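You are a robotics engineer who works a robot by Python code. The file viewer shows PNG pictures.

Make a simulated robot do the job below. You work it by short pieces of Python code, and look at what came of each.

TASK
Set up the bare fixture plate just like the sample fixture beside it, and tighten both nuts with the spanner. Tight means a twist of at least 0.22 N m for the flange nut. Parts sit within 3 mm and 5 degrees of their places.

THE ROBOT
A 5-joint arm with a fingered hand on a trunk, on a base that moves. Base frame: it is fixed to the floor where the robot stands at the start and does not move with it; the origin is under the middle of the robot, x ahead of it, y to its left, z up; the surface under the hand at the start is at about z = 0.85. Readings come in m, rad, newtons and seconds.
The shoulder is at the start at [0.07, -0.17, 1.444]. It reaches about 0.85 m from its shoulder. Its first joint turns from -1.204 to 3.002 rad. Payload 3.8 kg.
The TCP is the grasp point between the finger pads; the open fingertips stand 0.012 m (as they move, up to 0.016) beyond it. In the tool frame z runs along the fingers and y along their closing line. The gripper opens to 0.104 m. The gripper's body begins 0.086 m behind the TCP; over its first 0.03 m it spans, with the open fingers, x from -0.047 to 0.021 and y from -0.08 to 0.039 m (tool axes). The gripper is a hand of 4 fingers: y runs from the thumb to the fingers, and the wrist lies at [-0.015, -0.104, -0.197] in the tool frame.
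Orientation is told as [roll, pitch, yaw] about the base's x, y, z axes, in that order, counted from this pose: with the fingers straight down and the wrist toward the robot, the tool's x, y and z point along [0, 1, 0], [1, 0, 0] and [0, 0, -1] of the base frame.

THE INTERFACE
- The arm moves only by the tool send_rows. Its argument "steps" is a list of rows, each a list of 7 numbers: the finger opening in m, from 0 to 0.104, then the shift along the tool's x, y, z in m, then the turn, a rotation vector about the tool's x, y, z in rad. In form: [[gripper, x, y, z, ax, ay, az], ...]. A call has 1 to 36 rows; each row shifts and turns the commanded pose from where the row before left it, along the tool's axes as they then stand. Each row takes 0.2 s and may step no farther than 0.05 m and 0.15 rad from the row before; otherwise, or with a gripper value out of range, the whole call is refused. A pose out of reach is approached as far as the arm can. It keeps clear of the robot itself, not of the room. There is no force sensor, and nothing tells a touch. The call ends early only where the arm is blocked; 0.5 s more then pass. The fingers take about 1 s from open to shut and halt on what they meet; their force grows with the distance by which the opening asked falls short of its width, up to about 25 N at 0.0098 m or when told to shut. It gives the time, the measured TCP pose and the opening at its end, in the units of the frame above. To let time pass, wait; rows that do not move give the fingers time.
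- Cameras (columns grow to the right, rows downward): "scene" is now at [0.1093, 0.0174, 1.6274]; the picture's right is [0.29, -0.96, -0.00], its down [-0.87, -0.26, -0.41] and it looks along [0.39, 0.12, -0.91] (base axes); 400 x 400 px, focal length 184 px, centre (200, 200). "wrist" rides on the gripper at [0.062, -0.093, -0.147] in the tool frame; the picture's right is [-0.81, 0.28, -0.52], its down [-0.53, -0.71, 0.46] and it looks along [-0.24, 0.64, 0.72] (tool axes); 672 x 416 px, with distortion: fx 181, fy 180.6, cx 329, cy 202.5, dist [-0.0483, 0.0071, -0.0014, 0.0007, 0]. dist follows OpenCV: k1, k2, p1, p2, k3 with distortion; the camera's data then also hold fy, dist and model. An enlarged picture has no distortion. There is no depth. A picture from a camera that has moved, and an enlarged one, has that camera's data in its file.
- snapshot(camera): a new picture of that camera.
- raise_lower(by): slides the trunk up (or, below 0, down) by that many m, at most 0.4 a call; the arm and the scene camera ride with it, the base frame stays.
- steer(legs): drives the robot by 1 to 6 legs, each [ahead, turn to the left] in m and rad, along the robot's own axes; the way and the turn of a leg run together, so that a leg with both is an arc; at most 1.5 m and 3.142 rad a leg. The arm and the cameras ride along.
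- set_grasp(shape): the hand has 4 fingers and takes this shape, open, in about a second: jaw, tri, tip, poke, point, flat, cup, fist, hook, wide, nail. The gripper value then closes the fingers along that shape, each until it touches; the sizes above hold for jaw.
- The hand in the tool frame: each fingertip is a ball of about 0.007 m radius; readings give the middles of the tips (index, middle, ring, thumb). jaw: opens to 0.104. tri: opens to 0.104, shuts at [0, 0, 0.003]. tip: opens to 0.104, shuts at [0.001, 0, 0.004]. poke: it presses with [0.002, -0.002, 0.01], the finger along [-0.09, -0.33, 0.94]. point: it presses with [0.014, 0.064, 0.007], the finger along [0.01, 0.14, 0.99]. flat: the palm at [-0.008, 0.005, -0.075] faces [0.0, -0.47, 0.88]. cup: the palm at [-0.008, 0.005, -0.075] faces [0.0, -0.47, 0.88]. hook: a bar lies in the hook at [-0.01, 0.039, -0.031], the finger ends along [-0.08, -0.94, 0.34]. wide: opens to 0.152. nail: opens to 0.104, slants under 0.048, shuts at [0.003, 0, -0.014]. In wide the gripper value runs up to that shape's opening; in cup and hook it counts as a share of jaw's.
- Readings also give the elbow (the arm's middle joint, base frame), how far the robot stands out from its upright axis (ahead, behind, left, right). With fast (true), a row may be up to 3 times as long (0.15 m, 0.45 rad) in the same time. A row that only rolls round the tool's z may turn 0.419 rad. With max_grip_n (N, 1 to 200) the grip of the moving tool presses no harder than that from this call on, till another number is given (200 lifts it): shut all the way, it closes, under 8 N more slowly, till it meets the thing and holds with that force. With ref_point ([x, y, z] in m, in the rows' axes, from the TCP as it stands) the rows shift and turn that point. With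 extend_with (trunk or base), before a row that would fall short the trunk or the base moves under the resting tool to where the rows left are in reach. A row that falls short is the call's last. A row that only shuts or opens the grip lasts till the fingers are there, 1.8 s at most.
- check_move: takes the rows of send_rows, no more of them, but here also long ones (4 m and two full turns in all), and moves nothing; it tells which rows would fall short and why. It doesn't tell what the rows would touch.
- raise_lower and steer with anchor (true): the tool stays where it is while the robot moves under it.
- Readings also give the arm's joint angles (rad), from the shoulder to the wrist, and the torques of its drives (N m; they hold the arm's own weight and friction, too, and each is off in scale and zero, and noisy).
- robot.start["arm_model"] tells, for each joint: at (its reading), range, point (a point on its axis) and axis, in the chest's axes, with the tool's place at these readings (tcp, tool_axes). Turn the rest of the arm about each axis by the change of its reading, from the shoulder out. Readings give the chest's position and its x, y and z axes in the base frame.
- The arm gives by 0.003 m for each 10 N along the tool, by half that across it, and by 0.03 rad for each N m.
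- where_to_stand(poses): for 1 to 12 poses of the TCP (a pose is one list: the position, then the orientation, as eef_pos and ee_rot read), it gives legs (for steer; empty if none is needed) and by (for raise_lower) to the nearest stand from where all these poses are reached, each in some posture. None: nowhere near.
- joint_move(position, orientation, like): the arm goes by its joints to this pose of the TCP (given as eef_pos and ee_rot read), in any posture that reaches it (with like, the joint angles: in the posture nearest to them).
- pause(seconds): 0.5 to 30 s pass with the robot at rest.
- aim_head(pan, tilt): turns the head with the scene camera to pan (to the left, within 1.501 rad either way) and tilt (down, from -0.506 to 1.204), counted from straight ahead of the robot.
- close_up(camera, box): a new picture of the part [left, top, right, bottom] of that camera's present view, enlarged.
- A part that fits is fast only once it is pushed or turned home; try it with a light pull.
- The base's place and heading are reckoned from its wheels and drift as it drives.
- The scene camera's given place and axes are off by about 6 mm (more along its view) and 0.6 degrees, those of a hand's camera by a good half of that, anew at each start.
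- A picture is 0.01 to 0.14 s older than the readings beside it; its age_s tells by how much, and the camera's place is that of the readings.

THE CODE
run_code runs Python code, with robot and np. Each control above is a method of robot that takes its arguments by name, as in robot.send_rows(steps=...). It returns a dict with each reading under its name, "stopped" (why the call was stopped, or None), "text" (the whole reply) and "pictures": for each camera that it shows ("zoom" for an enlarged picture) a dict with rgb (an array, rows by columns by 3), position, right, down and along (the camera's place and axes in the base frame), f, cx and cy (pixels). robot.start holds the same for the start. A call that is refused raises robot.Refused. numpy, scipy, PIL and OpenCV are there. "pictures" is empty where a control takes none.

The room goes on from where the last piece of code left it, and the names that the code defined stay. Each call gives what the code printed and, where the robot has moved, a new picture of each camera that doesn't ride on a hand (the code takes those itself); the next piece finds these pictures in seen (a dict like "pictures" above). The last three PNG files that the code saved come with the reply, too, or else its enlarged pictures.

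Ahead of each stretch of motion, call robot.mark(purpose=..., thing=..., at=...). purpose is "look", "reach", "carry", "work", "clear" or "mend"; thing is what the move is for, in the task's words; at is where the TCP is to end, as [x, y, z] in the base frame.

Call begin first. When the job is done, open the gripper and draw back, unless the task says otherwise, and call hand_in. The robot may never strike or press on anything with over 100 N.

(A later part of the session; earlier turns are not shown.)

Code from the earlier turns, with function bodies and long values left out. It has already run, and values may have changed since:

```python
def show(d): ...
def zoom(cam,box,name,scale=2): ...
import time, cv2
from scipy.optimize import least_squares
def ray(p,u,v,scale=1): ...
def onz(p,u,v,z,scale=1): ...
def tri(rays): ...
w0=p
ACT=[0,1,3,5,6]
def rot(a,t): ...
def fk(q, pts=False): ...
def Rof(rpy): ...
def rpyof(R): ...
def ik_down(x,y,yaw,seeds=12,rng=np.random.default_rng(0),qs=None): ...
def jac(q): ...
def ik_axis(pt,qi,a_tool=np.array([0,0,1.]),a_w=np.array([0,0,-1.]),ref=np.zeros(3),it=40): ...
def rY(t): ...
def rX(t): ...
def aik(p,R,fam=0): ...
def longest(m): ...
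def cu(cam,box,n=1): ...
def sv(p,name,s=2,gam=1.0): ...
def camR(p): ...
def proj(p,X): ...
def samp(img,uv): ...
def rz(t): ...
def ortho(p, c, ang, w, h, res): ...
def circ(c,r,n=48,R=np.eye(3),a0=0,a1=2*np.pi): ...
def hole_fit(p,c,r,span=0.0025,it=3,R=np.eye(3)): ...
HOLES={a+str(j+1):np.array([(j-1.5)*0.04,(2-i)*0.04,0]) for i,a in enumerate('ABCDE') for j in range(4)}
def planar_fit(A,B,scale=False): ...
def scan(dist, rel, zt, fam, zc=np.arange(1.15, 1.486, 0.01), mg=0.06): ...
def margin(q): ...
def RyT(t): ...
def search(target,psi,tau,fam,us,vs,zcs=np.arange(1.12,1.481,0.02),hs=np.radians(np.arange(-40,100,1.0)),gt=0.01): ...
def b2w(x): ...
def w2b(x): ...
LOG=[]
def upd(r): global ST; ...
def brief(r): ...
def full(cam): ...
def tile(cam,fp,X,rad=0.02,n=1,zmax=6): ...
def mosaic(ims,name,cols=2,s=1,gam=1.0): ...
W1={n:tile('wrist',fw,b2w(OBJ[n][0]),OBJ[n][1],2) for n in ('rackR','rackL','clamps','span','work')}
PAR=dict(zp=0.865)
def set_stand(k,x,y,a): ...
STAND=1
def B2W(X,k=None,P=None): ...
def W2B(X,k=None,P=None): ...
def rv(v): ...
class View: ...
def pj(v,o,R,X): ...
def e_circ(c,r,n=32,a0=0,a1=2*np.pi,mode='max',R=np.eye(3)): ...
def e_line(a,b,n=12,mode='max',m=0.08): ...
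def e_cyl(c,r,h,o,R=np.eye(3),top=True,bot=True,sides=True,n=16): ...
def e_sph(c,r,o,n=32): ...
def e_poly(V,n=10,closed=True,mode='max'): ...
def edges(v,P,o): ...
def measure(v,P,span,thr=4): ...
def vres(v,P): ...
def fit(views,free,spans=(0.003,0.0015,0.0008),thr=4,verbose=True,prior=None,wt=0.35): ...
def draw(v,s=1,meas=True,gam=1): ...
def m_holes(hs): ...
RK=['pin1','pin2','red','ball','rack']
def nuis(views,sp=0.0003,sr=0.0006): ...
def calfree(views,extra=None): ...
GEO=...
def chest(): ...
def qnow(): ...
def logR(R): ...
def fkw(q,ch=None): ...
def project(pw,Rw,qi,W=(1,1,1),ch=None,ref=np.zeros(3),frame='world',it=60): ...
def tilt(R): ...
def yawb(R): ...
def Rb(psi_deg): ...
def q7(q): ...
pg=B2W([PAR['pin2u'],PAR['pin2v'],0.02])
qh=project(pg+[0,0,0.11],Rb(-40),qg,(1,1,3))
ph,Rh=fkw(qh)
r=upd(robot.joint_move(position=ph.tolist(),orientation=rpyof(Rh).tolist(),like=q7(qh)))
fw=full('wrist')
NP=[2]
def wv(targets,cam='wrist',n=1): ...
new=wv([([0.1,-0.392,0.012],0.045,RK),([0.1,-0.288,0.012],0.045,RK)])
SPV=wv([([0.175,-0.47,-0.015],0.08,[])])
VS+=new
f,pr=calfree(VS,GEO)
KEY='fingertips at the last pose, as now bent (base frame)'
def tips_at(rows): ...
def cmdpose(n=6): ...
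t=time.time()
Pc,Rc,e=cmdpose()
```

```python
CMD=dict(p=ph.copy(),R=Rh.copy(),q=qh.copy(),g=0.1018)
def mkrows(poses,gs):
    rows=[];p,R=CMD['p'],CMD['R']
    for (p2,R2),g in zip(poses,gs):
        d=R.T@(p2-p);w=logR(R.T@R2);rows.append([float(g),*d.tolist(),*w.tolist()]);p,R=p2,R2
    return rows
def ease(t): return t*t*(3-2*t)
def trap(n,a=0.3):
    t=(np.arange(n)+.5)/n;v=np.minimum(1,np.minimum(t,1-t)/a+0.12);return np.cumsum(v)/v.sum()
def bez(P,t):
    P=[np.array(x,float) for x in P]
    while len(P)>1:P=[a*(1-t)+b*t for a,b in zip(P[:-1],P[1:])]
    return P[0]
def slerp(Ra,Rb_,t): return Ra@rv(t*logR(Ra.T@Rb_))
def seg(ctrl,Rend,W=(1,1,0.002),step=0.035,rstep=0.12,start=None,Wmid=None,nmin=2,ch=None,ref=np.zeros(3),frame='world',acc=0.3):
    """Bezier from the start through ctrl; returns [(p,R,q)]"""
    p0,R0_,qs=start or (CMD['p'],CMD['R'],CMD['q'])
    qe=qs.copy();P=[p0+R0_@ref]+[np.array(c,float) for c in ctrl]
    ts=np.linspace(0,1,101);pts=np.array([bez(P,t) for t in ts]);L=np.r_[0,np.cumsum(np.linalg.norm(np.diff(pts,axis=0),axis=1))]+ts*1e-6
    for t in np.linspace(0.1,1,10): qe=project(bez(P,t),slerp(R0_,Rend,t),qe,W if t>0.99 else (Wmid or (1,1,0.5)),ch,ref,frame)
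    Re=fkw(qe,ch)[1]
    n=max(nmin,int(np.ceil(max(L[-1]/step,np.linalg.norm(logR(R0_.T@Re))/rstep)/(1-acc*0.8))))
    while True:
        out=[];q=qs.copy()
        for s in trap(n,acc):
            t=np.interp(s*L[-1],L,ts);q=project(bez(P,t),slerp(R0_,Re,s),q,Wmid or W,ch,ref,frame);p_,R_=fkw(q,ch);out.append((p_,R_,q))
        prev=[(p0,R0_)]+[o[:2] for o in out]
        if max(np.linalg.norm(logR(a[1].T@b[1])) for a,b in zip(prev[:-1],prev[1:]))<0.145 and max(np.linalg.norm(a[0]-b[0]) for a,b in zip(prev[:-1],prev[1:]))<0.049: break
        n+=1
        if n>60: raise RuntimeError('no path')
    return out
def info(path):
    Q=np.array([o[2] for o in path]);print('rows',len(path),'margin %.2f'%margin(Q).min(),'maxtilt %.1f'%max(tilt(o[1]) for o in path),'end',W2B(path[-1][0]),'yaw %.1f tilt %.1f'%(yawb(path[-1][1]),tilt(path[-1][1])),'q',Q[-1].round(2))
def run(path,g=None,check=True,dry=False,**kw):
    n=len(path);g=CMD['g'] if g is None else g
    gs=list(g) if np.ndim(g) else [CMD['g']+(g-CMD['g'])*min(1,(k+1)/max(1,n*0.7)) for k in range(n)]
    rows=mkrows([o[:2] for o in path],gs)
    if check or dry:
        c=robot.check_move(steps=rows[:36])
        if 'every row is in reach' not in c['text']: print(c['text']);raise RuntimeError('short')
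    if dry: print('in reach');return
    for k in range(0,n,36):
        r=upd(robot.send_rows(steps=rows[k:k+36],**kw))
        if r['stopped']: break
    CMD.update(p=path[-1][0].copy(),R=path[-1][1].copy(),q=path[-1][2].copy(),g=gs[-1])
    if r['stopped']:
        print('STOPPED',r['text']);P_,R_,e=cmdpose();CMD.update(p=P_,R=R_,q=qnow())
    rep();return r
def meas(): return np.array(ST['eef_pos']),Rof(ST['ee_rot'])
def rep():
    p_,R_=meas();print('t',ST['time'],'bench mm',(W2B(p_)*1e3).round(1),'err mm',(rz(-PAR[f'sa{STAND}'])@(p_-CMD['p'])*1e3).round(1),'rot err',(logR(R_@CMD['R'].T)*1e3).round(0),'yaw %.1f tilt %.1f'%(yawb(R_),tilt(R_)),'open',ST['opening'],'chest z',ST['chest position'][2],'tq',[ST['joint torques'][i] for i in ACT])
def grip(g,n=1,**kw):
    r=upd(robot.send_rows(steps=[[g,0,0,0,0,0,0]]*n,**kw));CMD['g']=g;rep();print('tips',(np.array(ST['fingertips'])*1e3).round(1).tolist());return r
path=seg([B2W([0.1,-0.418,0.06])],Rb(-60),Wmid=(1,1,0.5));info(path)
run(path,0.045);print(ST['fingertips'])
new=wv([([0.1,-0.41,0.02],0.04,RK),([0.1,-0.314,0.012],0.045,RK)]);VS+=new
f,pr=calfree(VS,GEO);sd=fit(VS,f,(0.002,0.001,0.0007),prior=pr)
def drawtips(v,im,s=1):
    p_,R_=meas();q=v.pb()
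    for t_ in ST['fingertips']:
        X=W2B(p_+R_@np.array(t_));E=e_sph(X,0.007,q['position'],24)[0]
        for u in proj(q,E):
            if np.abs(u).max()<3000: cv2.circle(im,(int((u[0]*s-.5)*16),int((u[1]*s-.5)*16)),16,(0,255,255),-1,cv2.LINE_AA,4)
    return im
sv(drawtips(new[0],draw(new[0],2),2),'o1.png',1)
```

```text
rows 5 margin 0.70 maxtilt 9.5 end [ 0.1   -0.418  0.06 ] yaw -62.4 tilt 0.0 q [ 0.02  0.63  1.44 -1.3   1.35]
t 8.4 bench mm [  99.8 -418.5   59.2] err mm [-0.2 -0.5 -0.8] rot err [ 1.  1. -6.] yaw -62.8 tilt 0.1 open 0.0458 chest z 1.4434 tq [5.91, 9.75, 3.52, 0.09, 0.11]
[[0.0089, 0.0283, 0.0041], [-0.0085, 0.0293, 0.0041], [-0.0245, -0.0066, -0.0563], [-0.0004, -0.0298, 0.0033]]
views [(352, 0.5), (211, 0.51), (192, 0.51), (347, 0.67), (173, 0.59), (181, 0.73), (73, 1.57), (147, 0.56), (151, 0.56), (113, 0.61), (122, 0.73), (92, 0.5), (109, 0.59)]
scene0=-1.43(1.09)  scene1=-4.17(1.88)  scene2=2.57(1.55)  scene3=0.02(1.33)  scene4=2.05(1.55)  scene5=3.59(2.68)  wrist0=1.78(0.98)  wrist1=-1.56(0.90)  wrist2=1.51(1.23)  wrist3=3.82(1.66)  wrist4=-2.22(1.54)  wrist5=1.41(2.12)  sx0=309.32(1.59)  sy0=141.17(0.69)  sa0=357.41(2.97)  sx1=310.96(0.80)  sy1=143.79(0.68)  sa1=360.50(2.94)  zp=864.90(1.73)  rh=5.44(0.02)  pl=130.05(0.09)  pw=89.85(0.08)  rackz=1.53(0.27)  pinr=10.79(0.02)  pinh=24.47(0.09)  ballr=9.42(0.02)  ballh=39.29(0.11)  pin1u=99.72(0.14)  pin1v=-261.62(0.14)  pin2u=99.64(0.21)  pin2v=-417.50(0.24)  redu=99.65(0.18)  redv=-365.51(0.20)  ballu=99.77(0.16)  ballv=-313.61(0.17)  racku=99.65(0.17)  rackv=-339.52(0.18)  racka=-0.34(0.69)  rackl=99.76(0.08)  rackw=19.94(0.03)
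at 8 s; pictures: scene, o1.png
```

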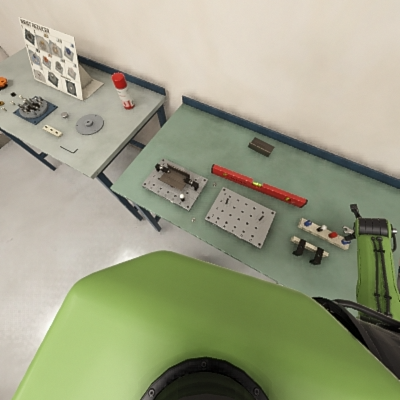

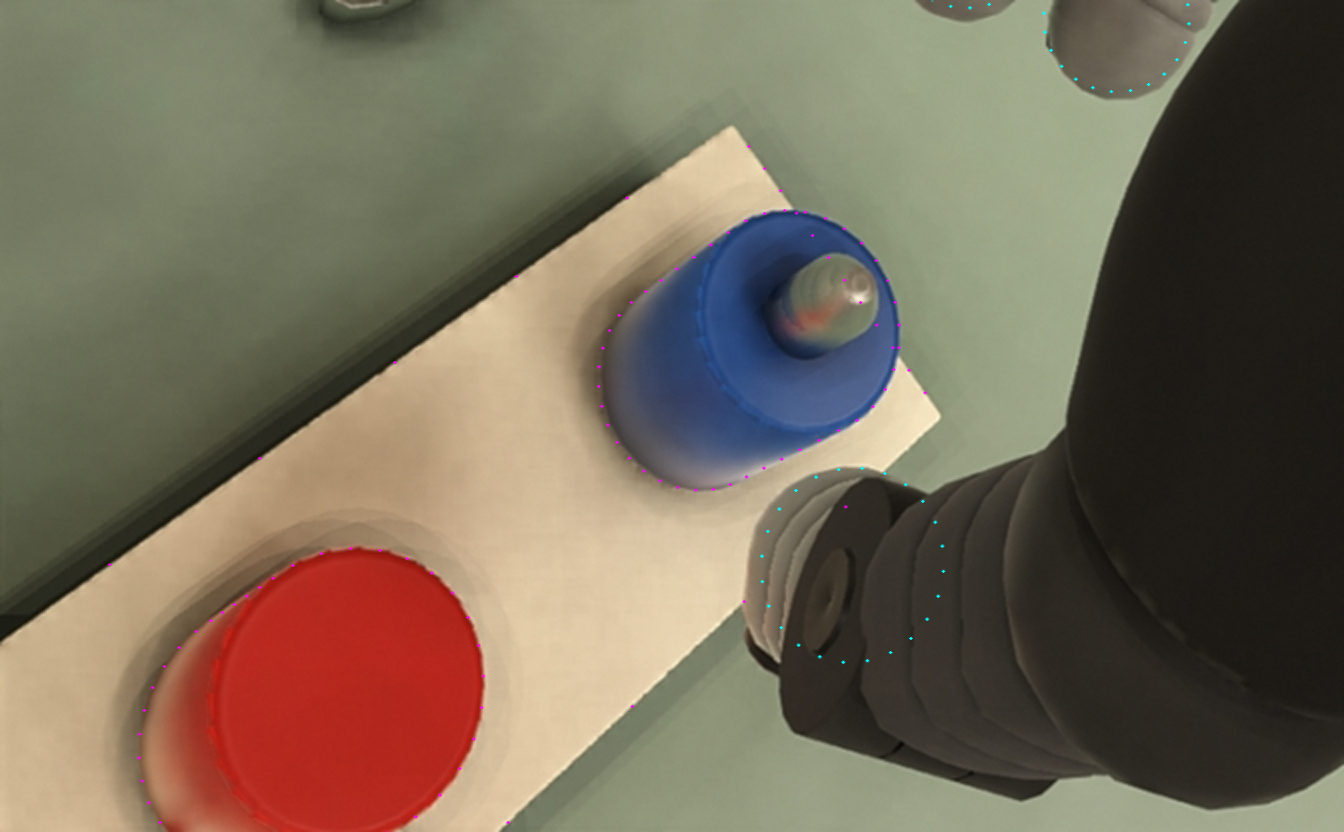

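```python
def at(name,z): return B2W([PAR[name+'u'],PAR[name+'v'],z])
REF=np.array([0,0.001,0])
path=seg([at('pin2',0.0215)],Rb(-53),ref=REF,step=0.02);info(path)
run(path)
grip(0.0,max_grip_n=12)
v=wv([([0.1,-0.418,0.015],0.04,RK)])[0]
sv(drawtips(v,draw(v,2),2),'o1.png',1)
```

```text
rows 3 margin 0.77 maxtilt 0.0 end [ 0.099  -0.4167  0.0215] yaw -52.5 tilt 0.0 q [-0.01  0.6   1.34 -1.08  1.22]
t 9.5 bench mm [  98.5 -418.4   22.2] err mm [-0.6 -1.7  0.7] rot err [-3.  2. -1.] yaw -52.5 tilt 0.2 open 0.0443 chest z 1.4434 tq [5.81, 9.49, 3.56, 0.31, 0.09]
t 11.4 bench mm [  98.6 -418.5   22.1] err mm [-0.5 -1.7  0.6] rot err [-3.  2. -1.] yaw -52.5 tilt 0.2 open 0.014 chest z 1.4434 tq [5.12, 9.59, 3.8, 0.18, 0.06]
tips [[9.0, 13.1, 3.6], [-9.5, 11.1, 4.5], [-25.2, -6.9, -59.3], [-0.8, -16.0, 3.5]]
at 11 s; pictures: scene, o1.png
```

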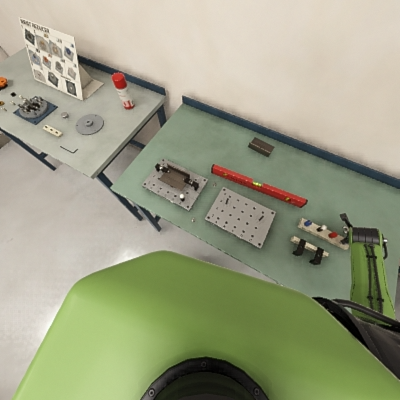

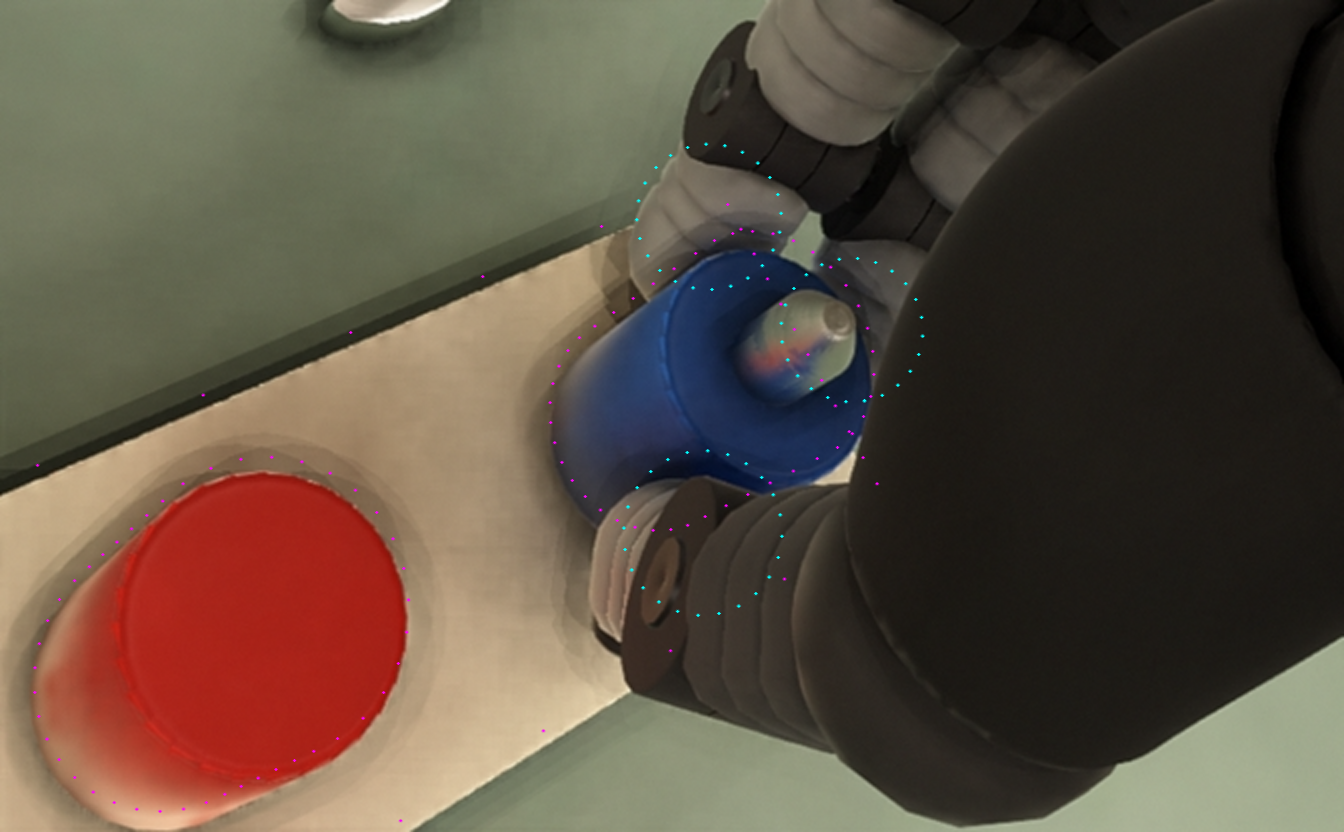

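```python
def mount(p,st):
    p_,R_=np.array(st['eef_pos']),Rof(st['ee_rot']);return R_.T@(np.array(p['position'])-p_),R_.T@camR(p)
print(mount(w0,robot.start)[0],mount(W1['plate'],LOG[1])[0],mount(VS[9].p,LOG[2])[0],mount(VS[11].p,LOG[3])[0],mount(v.p,ST)[0])
M0=mount(w0,robot.start)[1]
print([logR(M0.T@m[1])*1e3 for m in (mount(W1['plate'],LOG[1]),mount(VS[9].p,LOG[2]),mount(VS[11].p,LOG[3]),mount(v.p,ST))])
for k in range(2):
    p=robot.snapshot(camera='wrist');print(p['text'][:300],p['pictures']['wrist']['position'],p['pictures']['wrist']['age_s'])
v2=wv([([0.1,-0.418,0.015],0.04,RK)])[0];print(v2.p['position'],v.p['position'],v2.p['cx'],v2.p['cy'],v.p['cx'],v.p['cy'])
print({k:round(PAR[k]*1e3,2) for k in PAR if k.startswith('nw')})
sv(drawtips(v2,draw(v2,1),1),'o1.png',1)
```

```text
[ 0.0619 -0.0932 -0.1469] [ 0.0624 -0.0925 -0.1443] [ 0.0639 -0.092  -0.1457] [ 0.0625 -0.0909 -0.1473] [ 0.0629 -0.0929 -0.1466]
[array([0.6216, 2.4516, 1.31  ]), array([-1.4115,  2.4465, -0.9179]), array([ 2.9876,  2.05  , -0.9558]), array([-2.3517,  3.6043,  0.6606])]
taken [ 0.5053 -0.1102  1.0334] 0.033
taken [ 0.5053 -0.1102  1.0334] 0.033
[ 0.5053 -0.1102  1.0334] [ 0.5053 -0.1102  1.0334] 388.1 -12.3 388.1 -12.3
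{'nw0_0': -0.18, 'nw0_1': -0.08, 'nw0_2': 0.2, 'nw0_3': 0.16, 'nw0_4': 0.34, 'nw0_5': 0.19, 'nw1_0': 0.27, 'nw1_1': 0.14, 'nw1_2': -0.31, 'nw1_3': -0.42, 'nw1_4': -0.29, 'nw1_5': -0.26, 'nw3_0': -0.06, 'nw3_1': -0.34, 'nw3_2': -0.18, 'nw3_3': 0.19, 'nw3_4': -0.14, 'nw3_5': 0.36, 'nw4_0': 0.0, 'nw4_1': 0.0, 'nw4_2': 0.0, 'nw4_3': 0.0, 'nw4_4': 0.0, 'nw4_5': 0.0, 'nw5_0': -0.01, 'nw5_1': 0.26, 'nw5_2': 0.3, 'nw5_3': 0.16, 'nw5_4': 0.04, 'nw5_5': -0.26, 'nw6_0': 0.0, 'nw6_1': 0.0, 'nw6_2': 0.0, 'nw6_3': 0.0, 'nw6_4': 0.0, 'nw6_5': 0.0, 'nw7_0': 0.0, 'nw7_1': 0.0, 'nw7_2': 0.0, 'nw7_3': 0.0, 'nw7_4': 0.0, 'nw7_5': 0.0}
at 11 s; pictures: o1.png
```

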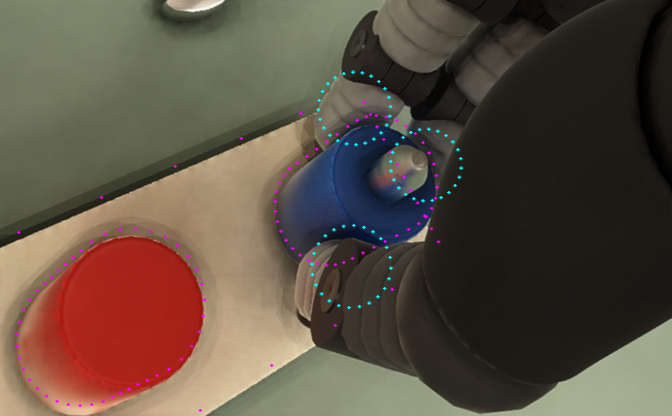

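```python
MT=np.array([0.0627,-0.0923,-0.1462]);MR=M0@rv([0,0.002,0])
def fixcam(v,st):
    v.st=st
    if v.cam=='wrist':
        p_,R_=np.array(st['eef_pos']),Rof(st['ee_rot']);v.o=p_+R_@MT;v.R=R_@MR
    return v
sts={'w0':robot.start,'w1':LOG[1],'w3':LOG[2],'w5':LOG[3]}
for x in VS:
    if x.cam=='wrist':fixcam(x,sts[x.pose])
fixcam(v,ST);fixcam(SPV[0],LOG[2])
def wv(targets,cam='wrist',n=1):
    NP[0]+=1;fp=full(cam);pose=cam[0]+str(NP[0]);d=fixcam(View(fp,cam,STAND,pose),ST);o,R=d.camw(PAR)
    fq=dict(fp);fq.update(position=o,right=R[:,0],down=R[:,1],along=R[:,2])
    return [fixcam(View(tile(cam,fq,B2W(c),r_,n),cam,STAND,pose,ob),ST) for c,r_,ob in targets]
def nuis(views):
    d={}
    for v in views:
        for k in range(6): d[f'n{v.pose}_{k}']=((0.0003 if k<3 else 0.001) if v.cam=='wrist' else (0.001 if k<3 else 0.002))
    return d
VS.append(v)
f,pr=calfree(VS,GEO);sd=fit(VS,f,(0.003,0.002,0.001,0.0007),prior=pr)
print({p_:[round(PAR[f'n{p_}_{k}']*1e3,1) for k in range(6)] for p_ in sorted(set(x.pose for x in VS))})
print([ (x.p['position'],x.p['along']) for x in (VS[3],)],seen['scene']['position'],seen['scene']['along'])
sv(drawtips(v,draw(v,2),2),'o1.png',1)
```

```text
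views [(352, 0.51), (211, 0.56), (192, 0.52), (347, 0.7), (173, 0.71), (181, 0.69), (69, 0.72), (148, 0.57), (151, 0.61), (113, 0.57), (121, 0.73), (93, 0.62), (108, 0.57), (89, 1.29)]
scene0=-4.24(1.41)  scene1=-4.15(2.00)  scene2=-1.10(1.69)  scene3=1.21(1.93)  scene4=2.06(2.08)  scene5=0.88(2.95)  wrist0=2.71(1.00)  wrist1=-2.96(0.86)  wrist2=-1.32(1.22)  wrist3=8.36(1.74)  wrist4=-4.49(1.57)  wrist5=0.62(2.16)  sx0=308.43(1.67)  sy0=143.70(0.83)  sa0=359.86(3.09)  sx1=308.80(0.82)  sy1=145.07(0.71)  sa1=363.48(2.98)  zp=868.51(1.71)  rh=5.47(0.02)  pl=130.08(0.09)  pw=90.07(0.07)  rackz=0.23(0.27)  pinr=10.83(0.02)  pinh=24.45(0.09)  ballr=9.47(0.02)  ballh=39.27(0.11)  pin1u=100.41(0.14)  pin1v=-262.24(0.14)  pin2u=100.47(0.21)  pin2v=-418.63(0.26)  redu=100.43(0.19)  redv=-366.52(0.22)  ballu=100.47(0.17)  ballv=-314.46(0.18)  racku=100.46(0.17)  rackv=-340.35(0.20)  racka=0.77(0.69)  rackl=100.13(0.09)  rackw=20.02(0.03)
{'s0': [-0.0, 0.0, -0.2, -0.0, 0.3, 0.3], 's1': [-0.1, -0.2, 0.1, 0.1, -0.1, -0.2], 'w0': [0.0, -0.0, -0.0, 0.2, -0.0, 0.1], 'w1': [-0.1, 0.3, 0.4, -0.6, 0.2, 0.3], 'w3': [-0.5, -0.2, -0.2, -0.5, -0.9, 1.5], 'w5': [0.7, -0.3, 0.2, 1.8, 0.7, -1.9], 'w6': [-0.2, 0.1, -0.4, -0.4, -0.1, 0.0]}
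[(array([0.0015, 0.051 , 1.6274]), array([ 0.2611,  0.3119, -0.9135]))] [0.0015 0.0511 1.6274] [ 0.2611  0.3119 -0.9135]
at 11 s; pictures: o1.png
```

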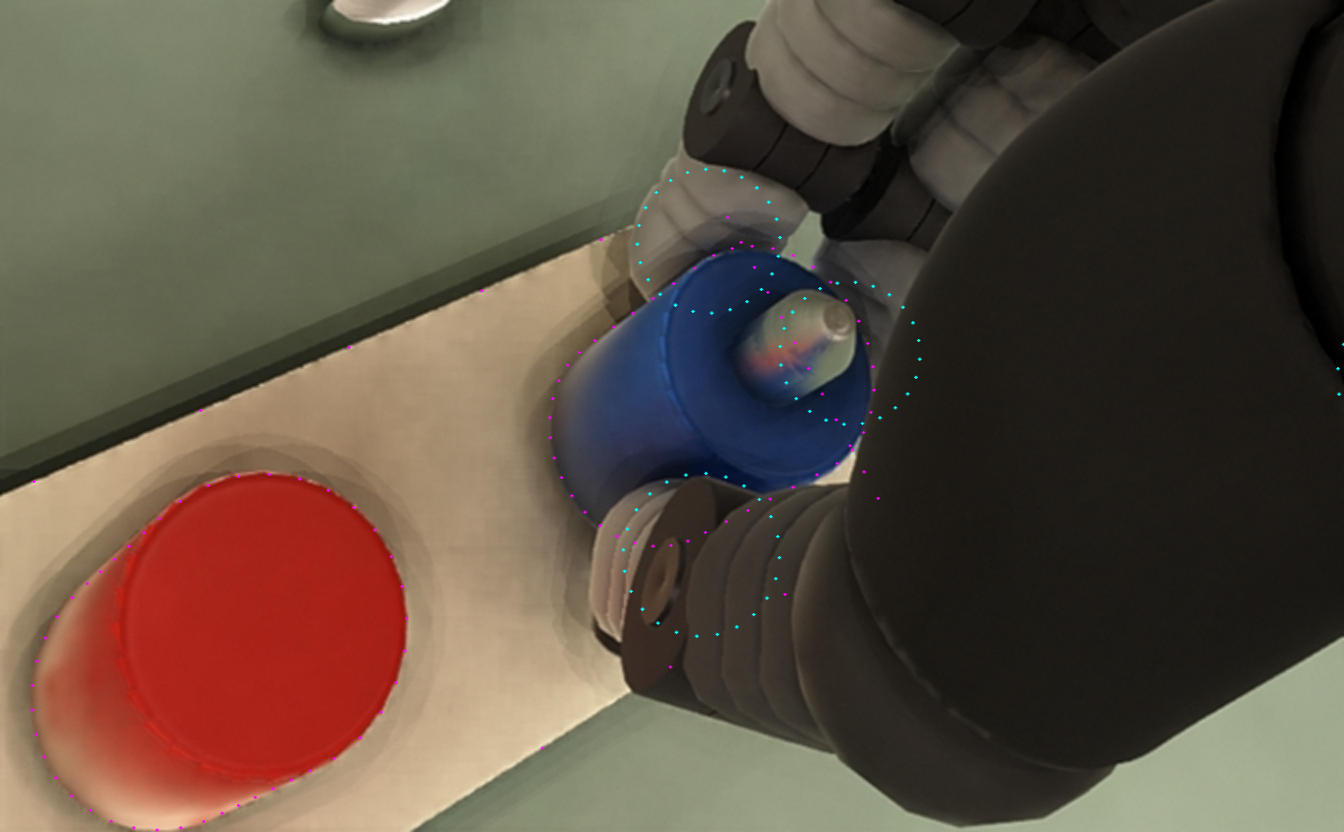

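```python
def arc(pend,Rend,h0,h1,Wend=(1,1,0.002),W0=None,Wm=(1,1,0.6),ref=np.zeros(3),vmax=0.042,vend=0.012,up=0.03,down=0.02,start=None,ch=None,rstep=0.13):
    """rise, swing over and come down; orientation exact (by W0, Wend) within up/down of the ends"""
    p0,R0_,qs=start or (CMD['p'],CMD['R'],CMD['q']);a=p0+R0_@ref;b=np.array(pend,float);Z=np.array([0,0,1.]);W0=W0 or Wend
    P=[a,a+0.62*h0*Z,a+h0*Z,b+h1*Z,b+0.62*h1*Z,b]
    ts=np.linspace(0,1,161);pts=np.array([bez(P,t) for t in ts]);L=np.r_[0,np.cumsum(np.linalg.norm(np.diff(pts,axis=0),axis=1))]
    qe=qs.copy()
    dyaw=np.radians((yawb(Rend)-yawb(R0_)+180)%360-180)
    for t in np.linspace(0.05,1,20): qe=project(a+(b-a)*t,slerp(R0_,Rend,t),qe,Wend if t>0.99 else Wm,ch,ref)
    Re=fkw(qe,ch)[1];Q=[];q=qs.copy()
    for k,t in enumerate(ts):
        w0_=np.clip((L[k]-up)/0.06,0,1);w1_=np.clip((L[-1]-L[k]-down)/0.06,0,1)
        Wb=np.array(W0 if L[k]<L[-1]/2 else Wend);w=ease(min(w0_,w1_));Wk=Wb*(1-w)+np.array(Wm)*w
        s=np.clip((L[k]-up*0.7)/max(L[-1]-up*0.7-down*0.7,1e-6),0,1)
        q=project(pts[k],slerp(R0_,Re,0.5*ease(s)+0.5*s),q,Wk,ch,ref,it=12);Q.append(q)
    return retime(Q,ch,vmax,vend,rstep)
def retime(Q,ch=None,vmax=0.042,vend=0.012,rstep=0.13,acc=0.014):
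    Q=np.array(Q);PR=[fkw(q,ch) for q in Q]
    ds=np.array([max(np.linalg.norm(a[0]-b[0]),np.linalg.norm(logR(a[1].T@b[1]))*vmax/rstep,1e-9) for a,b in zip(PR[:-1],PR[1:])])
    L=np.r_[0,np.cumsum(ds)];m=(L[1:]+L[:-1])/2
    v=np.minimum(vmax,np.sqrt((vend*0.5)**2+2*acc*np.minimum(m,L[-1]-m)*0.6));T=np.r_[0,np.cumsum(ds/v)]
    n=max(1,int(np.ceil(T[-1])));out=[]
    for t in np.linspace(0,T[-1],n+1)[1:]:
        q=np.array([np.interp(t,T,Q[:,j]) for j in range(5)]);out.append((*fkw(q,ch),q))
    return out
def dump(path):
    for o in path: print((W2B(o[0])*1e3).round(1),'yaw %.0f tilt %.1f'%(yawb(o[1]),tilt(o[1])),o[2].round(2))
path=arc(B2W(HOLES['B3']+[0,0,0.048]),Rb(33),0.13,0.11,ref=np.array([0,0,0]));info(path);dump(path)
```

```text
rows 19 margin 0.12 maxtilt 3.1 end [0.02  0.04  0.048] yaw 32.1 tilt 0.0 q [-0.1  -0.27  1.77 -1.08 -0.45]
[  99.4 -418.9   25.7] yaw -54 tilt 0.0 [-0.01  0.61  1.36 -1.12  1.25]
[  99.2 -418.2   39.5] yaw -58 tilt 0.0 [-0.    0.62  1.41 -1.2   1.29]
[  98.2 -412.    62.4] yaw -60 tilt 0.4 [-0.01  0.63  1.5  -1.31  1.33]
[  96.7 -403.4   75.1] yaw -54 tilt 2.1 [-0.05  0.65  1.58 -1.3   1.27]
[  92.4 -378.3   94.2] yaw -47 tilt 3.1 [-0.09  0.65  1.71 -1.33  1.2 ]
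[  85.8 -340.4  109.5] yaw -41 tilt 2.6 [-0.11  0.62  1.84 -1.37  1.11]
[  79.1 -301.6  119. ] yaw -34 tilt 1.9 [-0.12  0.57  1.93 -1.39  0.99]
[  72.8 -265.1  124.9] yaw -26 tilt 1.3 [-0.13  0.5   2.   -1.39  0.86]
[  66.7 -229.8  128.7] yaw -19 tilt 0.9 [-0.13  0.43  2.05 -1.39  0.72]
[  60.6 -194.8  131. ] yaw -12 tilt 0.6 [-0.12  0.34  2.09 -1.38  0.56]
[  54.5 -159.3  131.8] yaw -4 tilt 0.5 [-0.12  0.24  2.11 -1.38  0.39]
[  48.2 -123.2  131.2] yaw 3 tilt 0.3 [-0.11  0.14  2.11 -1.37  0.22]
[ 41.8 -85.9 128.7] yaw 10 tilt 0.1 [-0.1   0.03  2.11 -1.36  0.05]
[ 35.1 -47.1 123.5] yaw 18 tilt 0.2 [-0.1  -0.08  2.08 -1.34 -0.13]
[ 28.3  -7.9 113.6] yaw 25 tilt 0.6 [-0.09 -0.18  2.02 -1.3  -0.29]
[23.1 22.3 97.6] yaw 30 tilt 0.5 [-0.09 -0.25  1.95 -1.25 -0.41]
[20.5 37.1 76.2] yaw 33 tilt 0.0 [-0.09 -0.28  1.87 -1.18 -0.47]
[20.  39.9 58.1] yaw 33 tilt 0.0 [-0.1  -0.27  1.81 -1.11 -0.46]
[20. 40. 48.] yaw 32 tilt 0.0 [-0.1  -0.27  1.77 -1.08 -0.45]
at 11 s; pictures: none, as the robot has not moved
```

```python
robot.mark(purpose='carry',thing='blue locating pin',at=B2W(HOLES['B3']+[0,0,0.021]).round(3).tolist())
run(path);print(ST['fingertips'])
new=wv([(HOLES['B3']+[0,0,0.02],0.035,['holes']),([0.02,0.06,0],0.085,['holes','plate'])])
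mosaic([draw(x,1.5) for x in new],'o1.png',1)
```

```text
would fall short: row 15, 16, 17 (row 15: the arm would meet the robot's body; short by 0.004 m and 0.017 rad; no clear posture reaches the last pose from here; it does with the base -0.2 m ahead and 0.0 to the left and the trunk moved by -0.15; with extend_with the robot looks for a place from which the rows are in reach)
fingertips at the last pose, as now bent (base frame): [[0.314, 0.206, 0.913], [0.327, 0.193, 0.913], [0.329, 0.169, 0.976], [0.303, 0.177, 0.914]]
Traceback (most recent call last):
  File "code30", line 2, in <module>
    run(path);print(ST['fingertips'])
    ~~~^^^^^^
  File "code25", line 40, in run
    if 'every row is in reach' not in c['text']: print(c['text']);raise RuntimeError('short')
                                                                  ^^^^^^^^^^^^^^^^^^^^^^^^^^^
RuntimeError: short
at 11 s; pictures: scene
```

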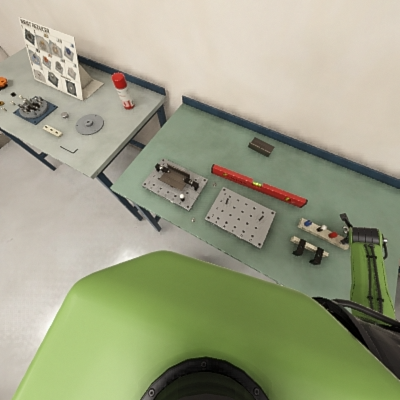

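```python
import re
def jpath(qa,qb,n): return [(*fkw(q),q) for q in [qa+(np.array(qb)-qa)*t for t in np.linspace(0,1,n+1)[1:]]]
def chk(path):
    c=robot.check_move(steps=mkrows([o[:2] for o in path],[0.0]*len(path)));t=c['text'].split('\n')[0]
    if 'every row' in t: return None,''
    m=re.search(r'\(row (\d+): ([^;]*);',t);return int(m.group(1))-1,m.group(2)
t=time.time()
for q0_,q3_,q5_ in [(-0.7,2.0,-0.7),(-0.45,2.0,-0.9),(-0.25,1.85,-1.0),(-0.1,1.75,-1.05),(0.05,1.6,-1.0),(0.2,1.35,-0.9),(0.4,1.0,-0.8),(0.65,0.6,-0.7)]:
    qa=np.array([q0_,0.15,q3_,q5_,0]);qb=qa.copy();qb[1]=-0.39
    pth=jpath(CMD['q'],qa,16)+jpath(qa,qb,18);k,why=chk(pth)
    print(q0_,None if k is None else (pth[k][2].round(2),why))
print(time.time()-t)
```

```text
-0.7 (array([-0.7 , -0.03,  2.  , -0.7 ,  0.  ]), "the arm would meet the robot's body")
-0.45 (array([-0.45, -0.03,  2.  , -0.9 ,  0.  ]), "the arm would meet the robot's body")
-0.25 (array([-0.25, -0.21,  1.85, -1.  ,  0.  ]), "the arm would meet the robot's body")
-0.1 (array([-0.1 , -0.21,  1.75, -1.05,  0.  ]), "the arm would meet the robot's body")
0.05 (array([ 0.05, -0.21,  1.6 , -1.  ,  0.  ]), "the arm would meet the robot's body")
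0.2 (array([ 0.2 , -0.18,  1.35, -0.9 ,  0.  ]), "the arm would meet the robot's body")
0.4 (array([ 0.4 , -0.21,  1.  , -0.8 ,  0.  ]), "the arm would meet the robot's body")
0.65 (array([ 0.65, -0.27,  0.6 , -0.7 ,  0.  ]), "the arm would meet the robot's body")
4.817723751068115
at 11 s; pictures: scene
```

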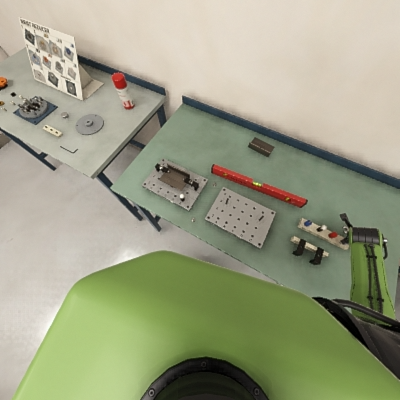

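```python
path=arc(B2W(HOLES['D3']+[0,0,0.048]),Rb(19),0.13,0.13,ref=np.array([0,0,0]));info(path);dump(path[-7:])
robot.mark(purpose='carry',thing='blue locating pin',at=B2W(HOLES['D3']+[0,0,0.021]).round(3).tolist())
run(path,dry=True)
```

```text
rows 18 margin 0.30 maxtilt 3.5 end [ 0.02  -0.04   0.048] yaw 18.8 tilt 0.0 q [-0.17 -0.1   1.88 -1.06 -0.16]
[  41.8 -144.3  139.2] yaw -1 tilt 0.3 [-0.14  0.2   2.16 -1.4   0.33]
[  34.3 -108.1  133.3] yaw 6 tilt 0.2 [-0.14  0.09  2.15 -1.38  0.16]
[ 26.8 -72.3 120. ] yaw 12 tilt 0.7 [-0.14 -0.01  2.11 -1.32 -0.  ]
[ 21.9 -49.   98.3] yaw 17 tilt 0.4 [-0.16 -0.08  2.04 -1.24 -0.12]
[ 20.3 -41.2  74.9] yaw 19 tilt 0.0 [-0.17 -0.1   1.97 -1.16 -0.16]
[ 20.  -40.1  57.7] yaw 19 tilt 0.0 [-0.17 -0.1   1.91 -1.1  -0.16]
[ 20. -40.  48.] yaw 19 tilt 0.0 [-0.17 -0.1   1.88 -1.06 -0.16]
in reach
at 11 s; pictures: scene
```

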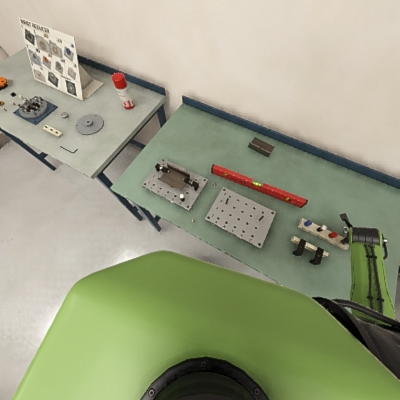

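```python
run(path,check=False);print(ST['fingertips'])
new=wv([(HOLES['D3']+[0,0,0.02],0.035,['holes']),([0.02,0.0,0],0.085,['holes','plate'])])
mosaic([draw(x,1.5) for x in new],'o1.png',1)
```

```text
t 15.4 bench mm [ 21.1 -39.8  49. ] err mm [1.1 0.2 1. ] rot err [-1. -3.  5.] yaw 19.1 tilt 0.2 open 0.0127 chest z 1.4434 tq [3.33, -1.55, 5.4, 0.72, 0.05]
[[0.009, 0.0131, 0.0036], [-0.0102, 0.0097, 0.004], [-0.0259, -0.0044, -0.0659], [0.0005, -0.0158, 0.0034]]
at 15 s; pictures: scene, o1.png
```

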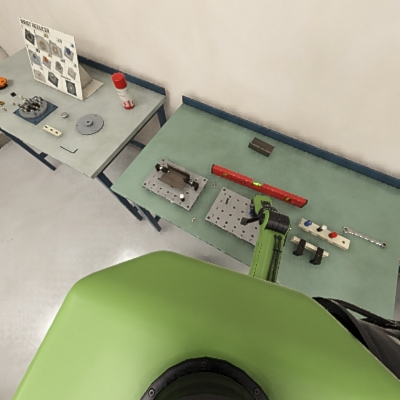

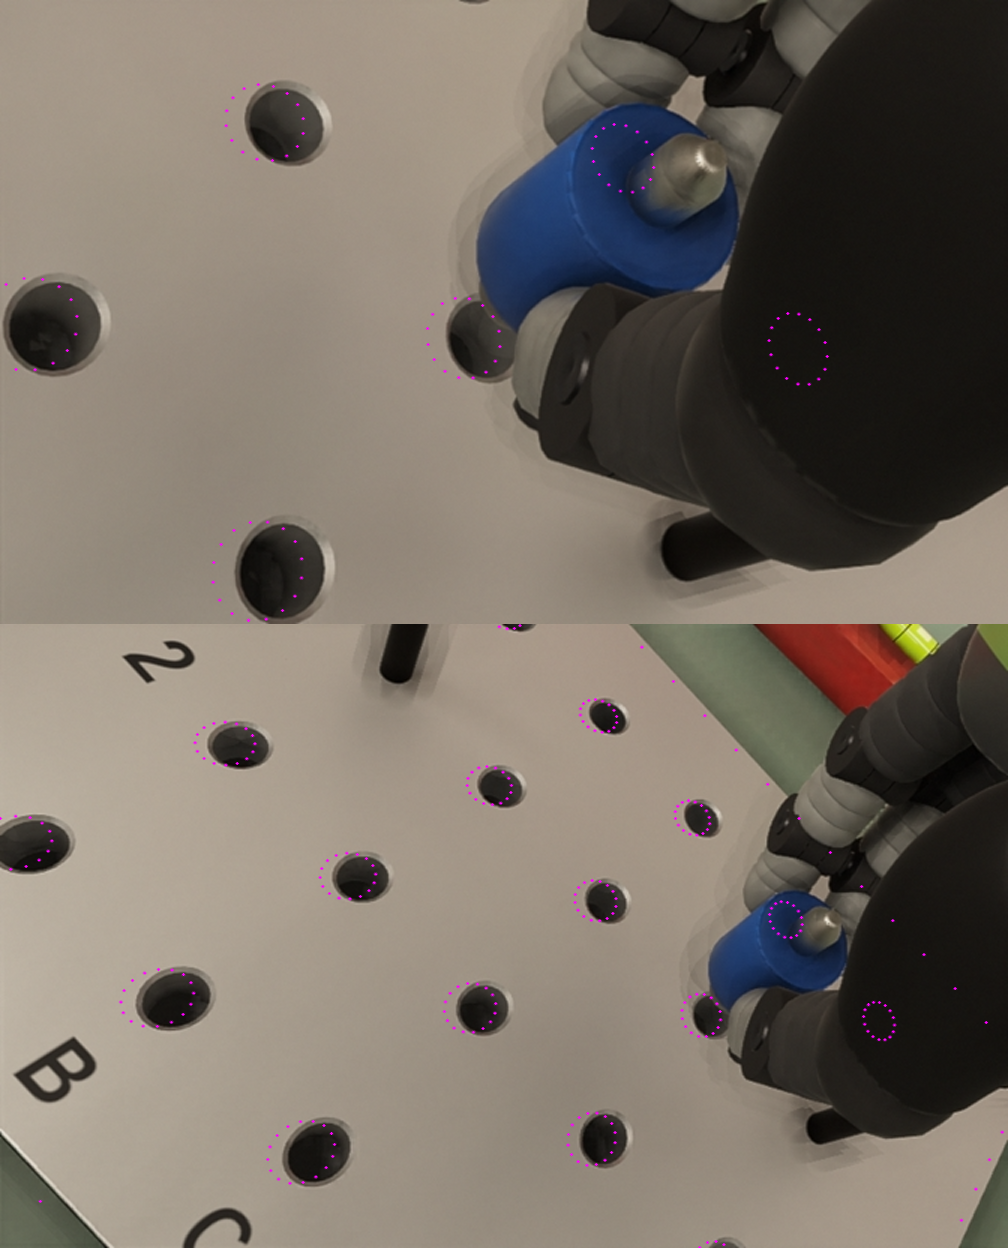

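```python
def toolb(v,P=None):
    P=P or PAR;o,R=v.camb(P);d=np.array([P[f'wrist{k}'] for k in range(6)])
    Rm=MR@rv(d[3:]);tm=MT+MR@d[:3];Rt=R@Rm.T;return o-Rt@tm,Rt
View.toolb=toolb
FL=np.array([[0,1,0],[1,0,0],[0,0,-1.]]).T   # part frame (z up) in the tool frame
def heldpose(v,P,h='h'):
    p_,R_=v.toolb(P);return p_+R_@[P[h+'x'],P[h+'y'],P[h+'z']],R_@rv([P[h+'a'],P[h+'b'],P[h+'c']])@FL
PAR.update(rho=0.0061,rhi=0.0052,zhi=-0.0009,tipr=0.004,tiph=0.007)
def m_wholes(hs): return lambda P,o:[e_circ(HOLES[h]+[0,0,P['zhi']],P['rhi'],20) for h in hs]+[e_circ(HOLES[h],P['rho'],12,mode='near') for h in hs]
def pin_edges(c,R,P,o,tip=True):
    E=e_cyl(c,P['pinr'],P['pinh'],o,R,n=24)
    return E
def m_held(v,fun,h='h'):
    return lambda P,o:fun(*heldpose(v,P,h),P,o)
# occlusion mask: dark hand parts are ignored by the robust loss; hidden holes are left out
vis=['A1','A2','A4','B1','B2','B3','B4','C1','C2','C3','C4','D1','D2','D3']
for x in new: x.objs=[m_wholes(vis)]
pz=new[0].pose
loc={f'n{pz}_{k}':(0.01 if k<3 else 0.01) for k in range(6)}
fit(new,loc,(0.005,0.003),prior={k:0 for k in loc})
fit(new,{**loc,'rho':.001,'rhi':.001,'zhi':.0003},(0.0015,0.0006,0.0004),prior={k:0 for k in loc},thr=2.5)
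print('nuis',[round(PAR[k]*1e3,2) for k in loc]);tb,Rtb=new[0].toolb();print('tool by vision',tb*1e3,'reading',W2B(ST['eef_pos'])*1e3)
tb6,R6=v.toolb();print('pin in tool at grasp',R6.T@(np.array([PAR['pin2u'],PAR['pin2v'],PAR['rackz']])-tb6)*1e3)
h0=R6.T@(np.array([PAR['pin2u'],PAR['pin2v'],PAR['rackz']])-tb6)
PAR.update(hx=h0[0],hy=h0[1],hz=h0[2],ha=0,hb=0,hc=0)
hv=View(new[0].p,'wrist',STAND,pz);fixcam(hv,ST);hv.objs=[m_held(hv,pin_edges)]
fit([hv],dict(hx=.002,hy=.002,hz=.002,ha=.03,hb=.03),(0.002,0.001,0.0005))
c,R=heldpose(hv,PAR);print('pin base',c*1e3,'axis',R[:,2],'hole',HOLES['D3']*1e3)
hv.objs+=new[0].objs
mosaic([draw(hv,1.5),draw(new[1],1.5)],'o1.png',1)
```

```text
views [(111, 0.62), (374, 0.54)]

views [(117, 0.5), (372, 0.41)]
rho=6.13(0.02)  rhi=5.26(0.02)  zhi=-1.20(0.08)
nuis [-2.91, -0.43, -0.55, -1.52, -0.8, 0.68]
tool by vision [ 19.1808 -37.5819  47.8988] reading [ 21.1396 -39.7848  48.9925]
pin in tool at grasp [ 2.4159 -0.2288 18.3647]
views [(47, 0.4)]
hx=2.49(0.17)  hy=-0.56(0.28)  hz=18.11(0.64)  ha=-7.95(13.25)  hb=-22.27(9.48)
pin base [ 17.861  -35.4464  29.7814] axis [-0.016   0.0206  0.9997] hole [ 20. -40.   0.]
at 15 s; pictures: o1.png
```

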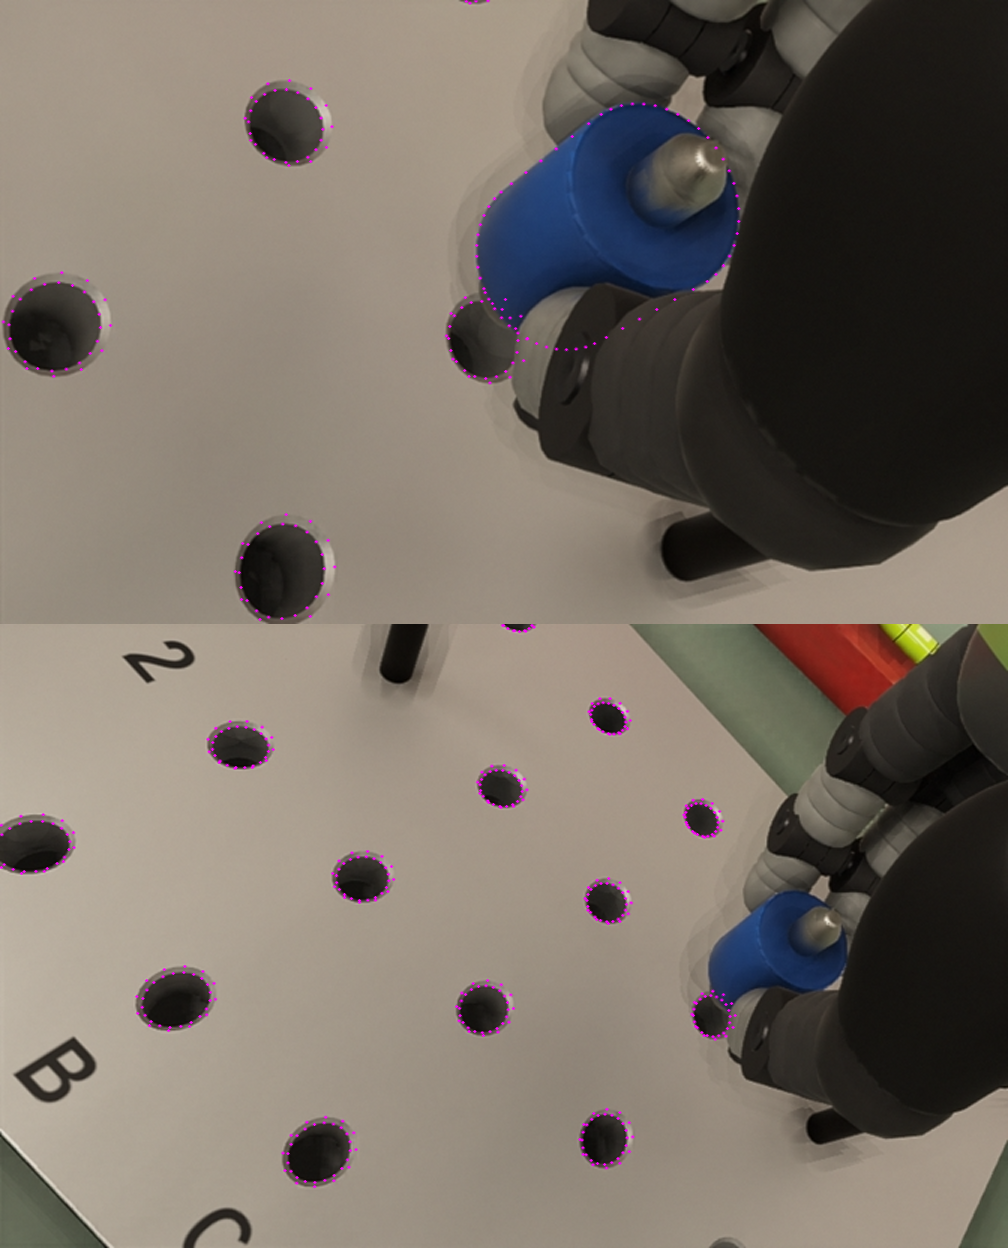

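```python
VS+=new;CM={new[0].pose:dict(CMD)}
def shift(db,step=0.012,W=(1,1,0.002),Rend=None,ref=np.zeros(3),**kw):
    pe=CMD['p']+CMD['R']@ref+rz(PAR[f'sa{STAND}'])@np.array(db,float)
    return seg([pe],CMD['R'] if Rend is None else Rend,W=W,step=step,ref=ref,**kw)
def locate(views,spans=(0.004,0.002,0.0008,0.0004),thr=2.5,sp=0.005,sr=0.004):
    pz=views[0].pose;loc={f'n{pz}_{k}':(sp if k<3 else sr) for k in range(6)}
    fit(views,loc,spans,prior={k:0 for k in loc},thr=thr,verbose=False)
    tb,Rtb=views[0].toolb();CM[pz]=dict(CMD)
    print('med',[round(float(np.median(np.abs(vres(x,PAR)))),2) for x in views],'tool by vision',(tb*1e3).round(2),'-reading',((tb-W2B(ST['eef_pos']))*1e3).round(2),'-cmd',((tb-W2B(CMD['p']))*1e3).round(2))
def look_pin(hole,vis,fun=pin_edges,sz=0.0005):
    new=wv([(HOLES[hole]+[0,0,0.02],0.035,[m_wholes(vis)]),(HOLES[hole]+[0,0.035,0],0.085,[m_wholes(vis)])])
    locate(new)
    hv=fixcam(View(new[0].p,'wrist',STAND,new[0].pose),ST);hv.objs=[m_held(hv,fun)]
    fit([hv],dict(hx=.002,hy=.002,hz=sz,ha=.02,hb=.02),(0.002,0.001,0.0005))
    c,R=heldpose(hv,PAR);print('base - hole',((c-HOLES[hole])*1e3).round(2),'axis',R[:,2])
    hv.objs+=new[0].objs;sv(draw(hv,1.5),'o1.png',1);VS.extend(new);return c,R
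path=shift([0.0021,-0.0046,-0.0135]);info(path);run(path)
c,R=look_pin('D3',[h for h in vis if h!='D3'])
```

```text
rows 2 margin 0.31 maxtilt 0.0 end [ 0.0221 -0.0446  0.0345] yaw 17.7 tilt 0.0 q [-0.17 -0.08  1.83 -1.02 -0.13]
t 16.2 bench mm [ 21.2 -43.9  34.3] err mm [-0.9  0.7 -0.2] rot err [1. 1. 3.] yaw 17.9 tilt 0.1 open 0.0131 chest z 1.4434 tq [3.59, -0.61, 5.38, 0.76, 0.13]
med [0.47, 0.41] tool by vision [ 20.91 -42.76  32.83] -reading [-0.28  1.11 -1.46] -cmd [-1.19  1.84 -1.67]
views [(48, 0.49)]
hx=2.35(0.12)  hy=-0.51(0.21)  hz=18.04(0.40)  ha=-16.98(9.52)  hb=-16.58(7.04)
base - hole [-0.3  -0.67 14.79] axis [-0.0204  0.0102  0.9997]
at 16 s; pictures: scene, o1.png
```

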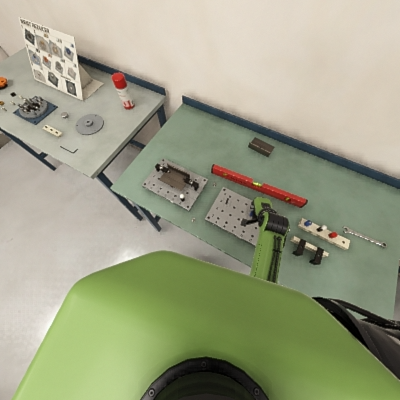

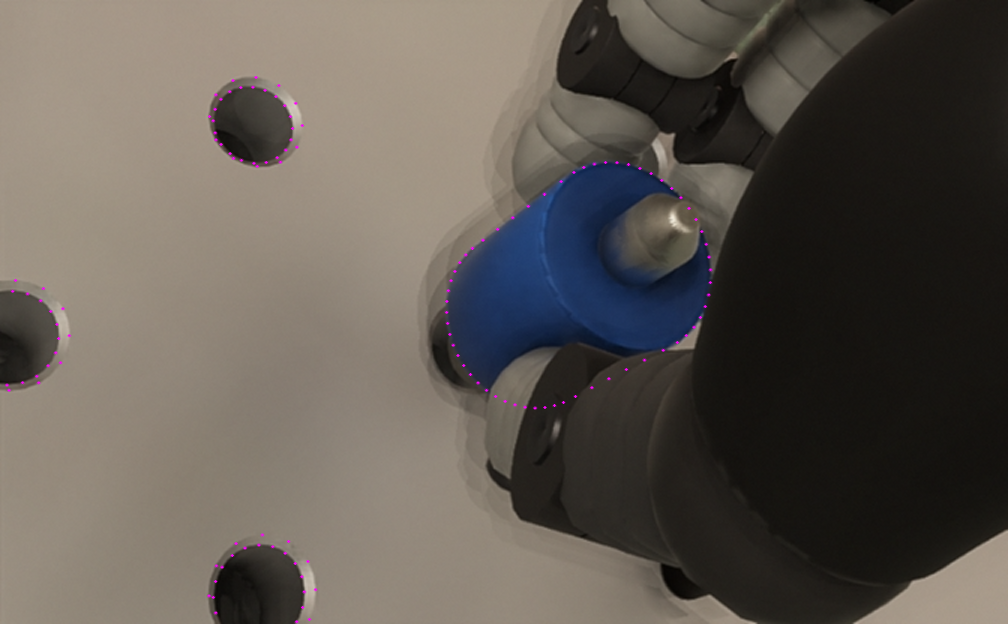

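```python
p1=shift([0.0001,0.0006,-0.004],nmin=1,step=0.02)[-1:]
p2=seg([p1[-1][0]+[0,0,-0.0122]],CMD['R'],start=p1[-1],step=0.006)
run(p1+p2)
c,R=look_pin('D3',[h for h in vis if h!='D3'],sz=0.001)
```

```text
t 17.3 bench mm [ 21.9 -43.7  19.3] err mm [-0.3  0.3  1. ] rot err [ 1. -3.  2.] yaw 17.7 tilt 0.2 open 0.0132 chest z 1.4434 tq [4.31, -0.36, 5.5, 0.69, 0.06]
med [0.43, 0.38] tool by vision [ 21.69 -42.34  18.2 ] -reading [-0.2   1.37 -1.1 ] -cmd [-0.51  1.66 -0.1 ]
views [(46, 0.36)]
hx=2.66(0.14)  hy=-1.01(0.25)  hz=17.39(0.52)  ha=-14.41(10.44)  hb=-14.14(8.00)
base - hole [-0.09 -0.14  0.81] axis [-0.0181  0.0103  0.9998]
at 17 s; pictures: scene, o1.png
```

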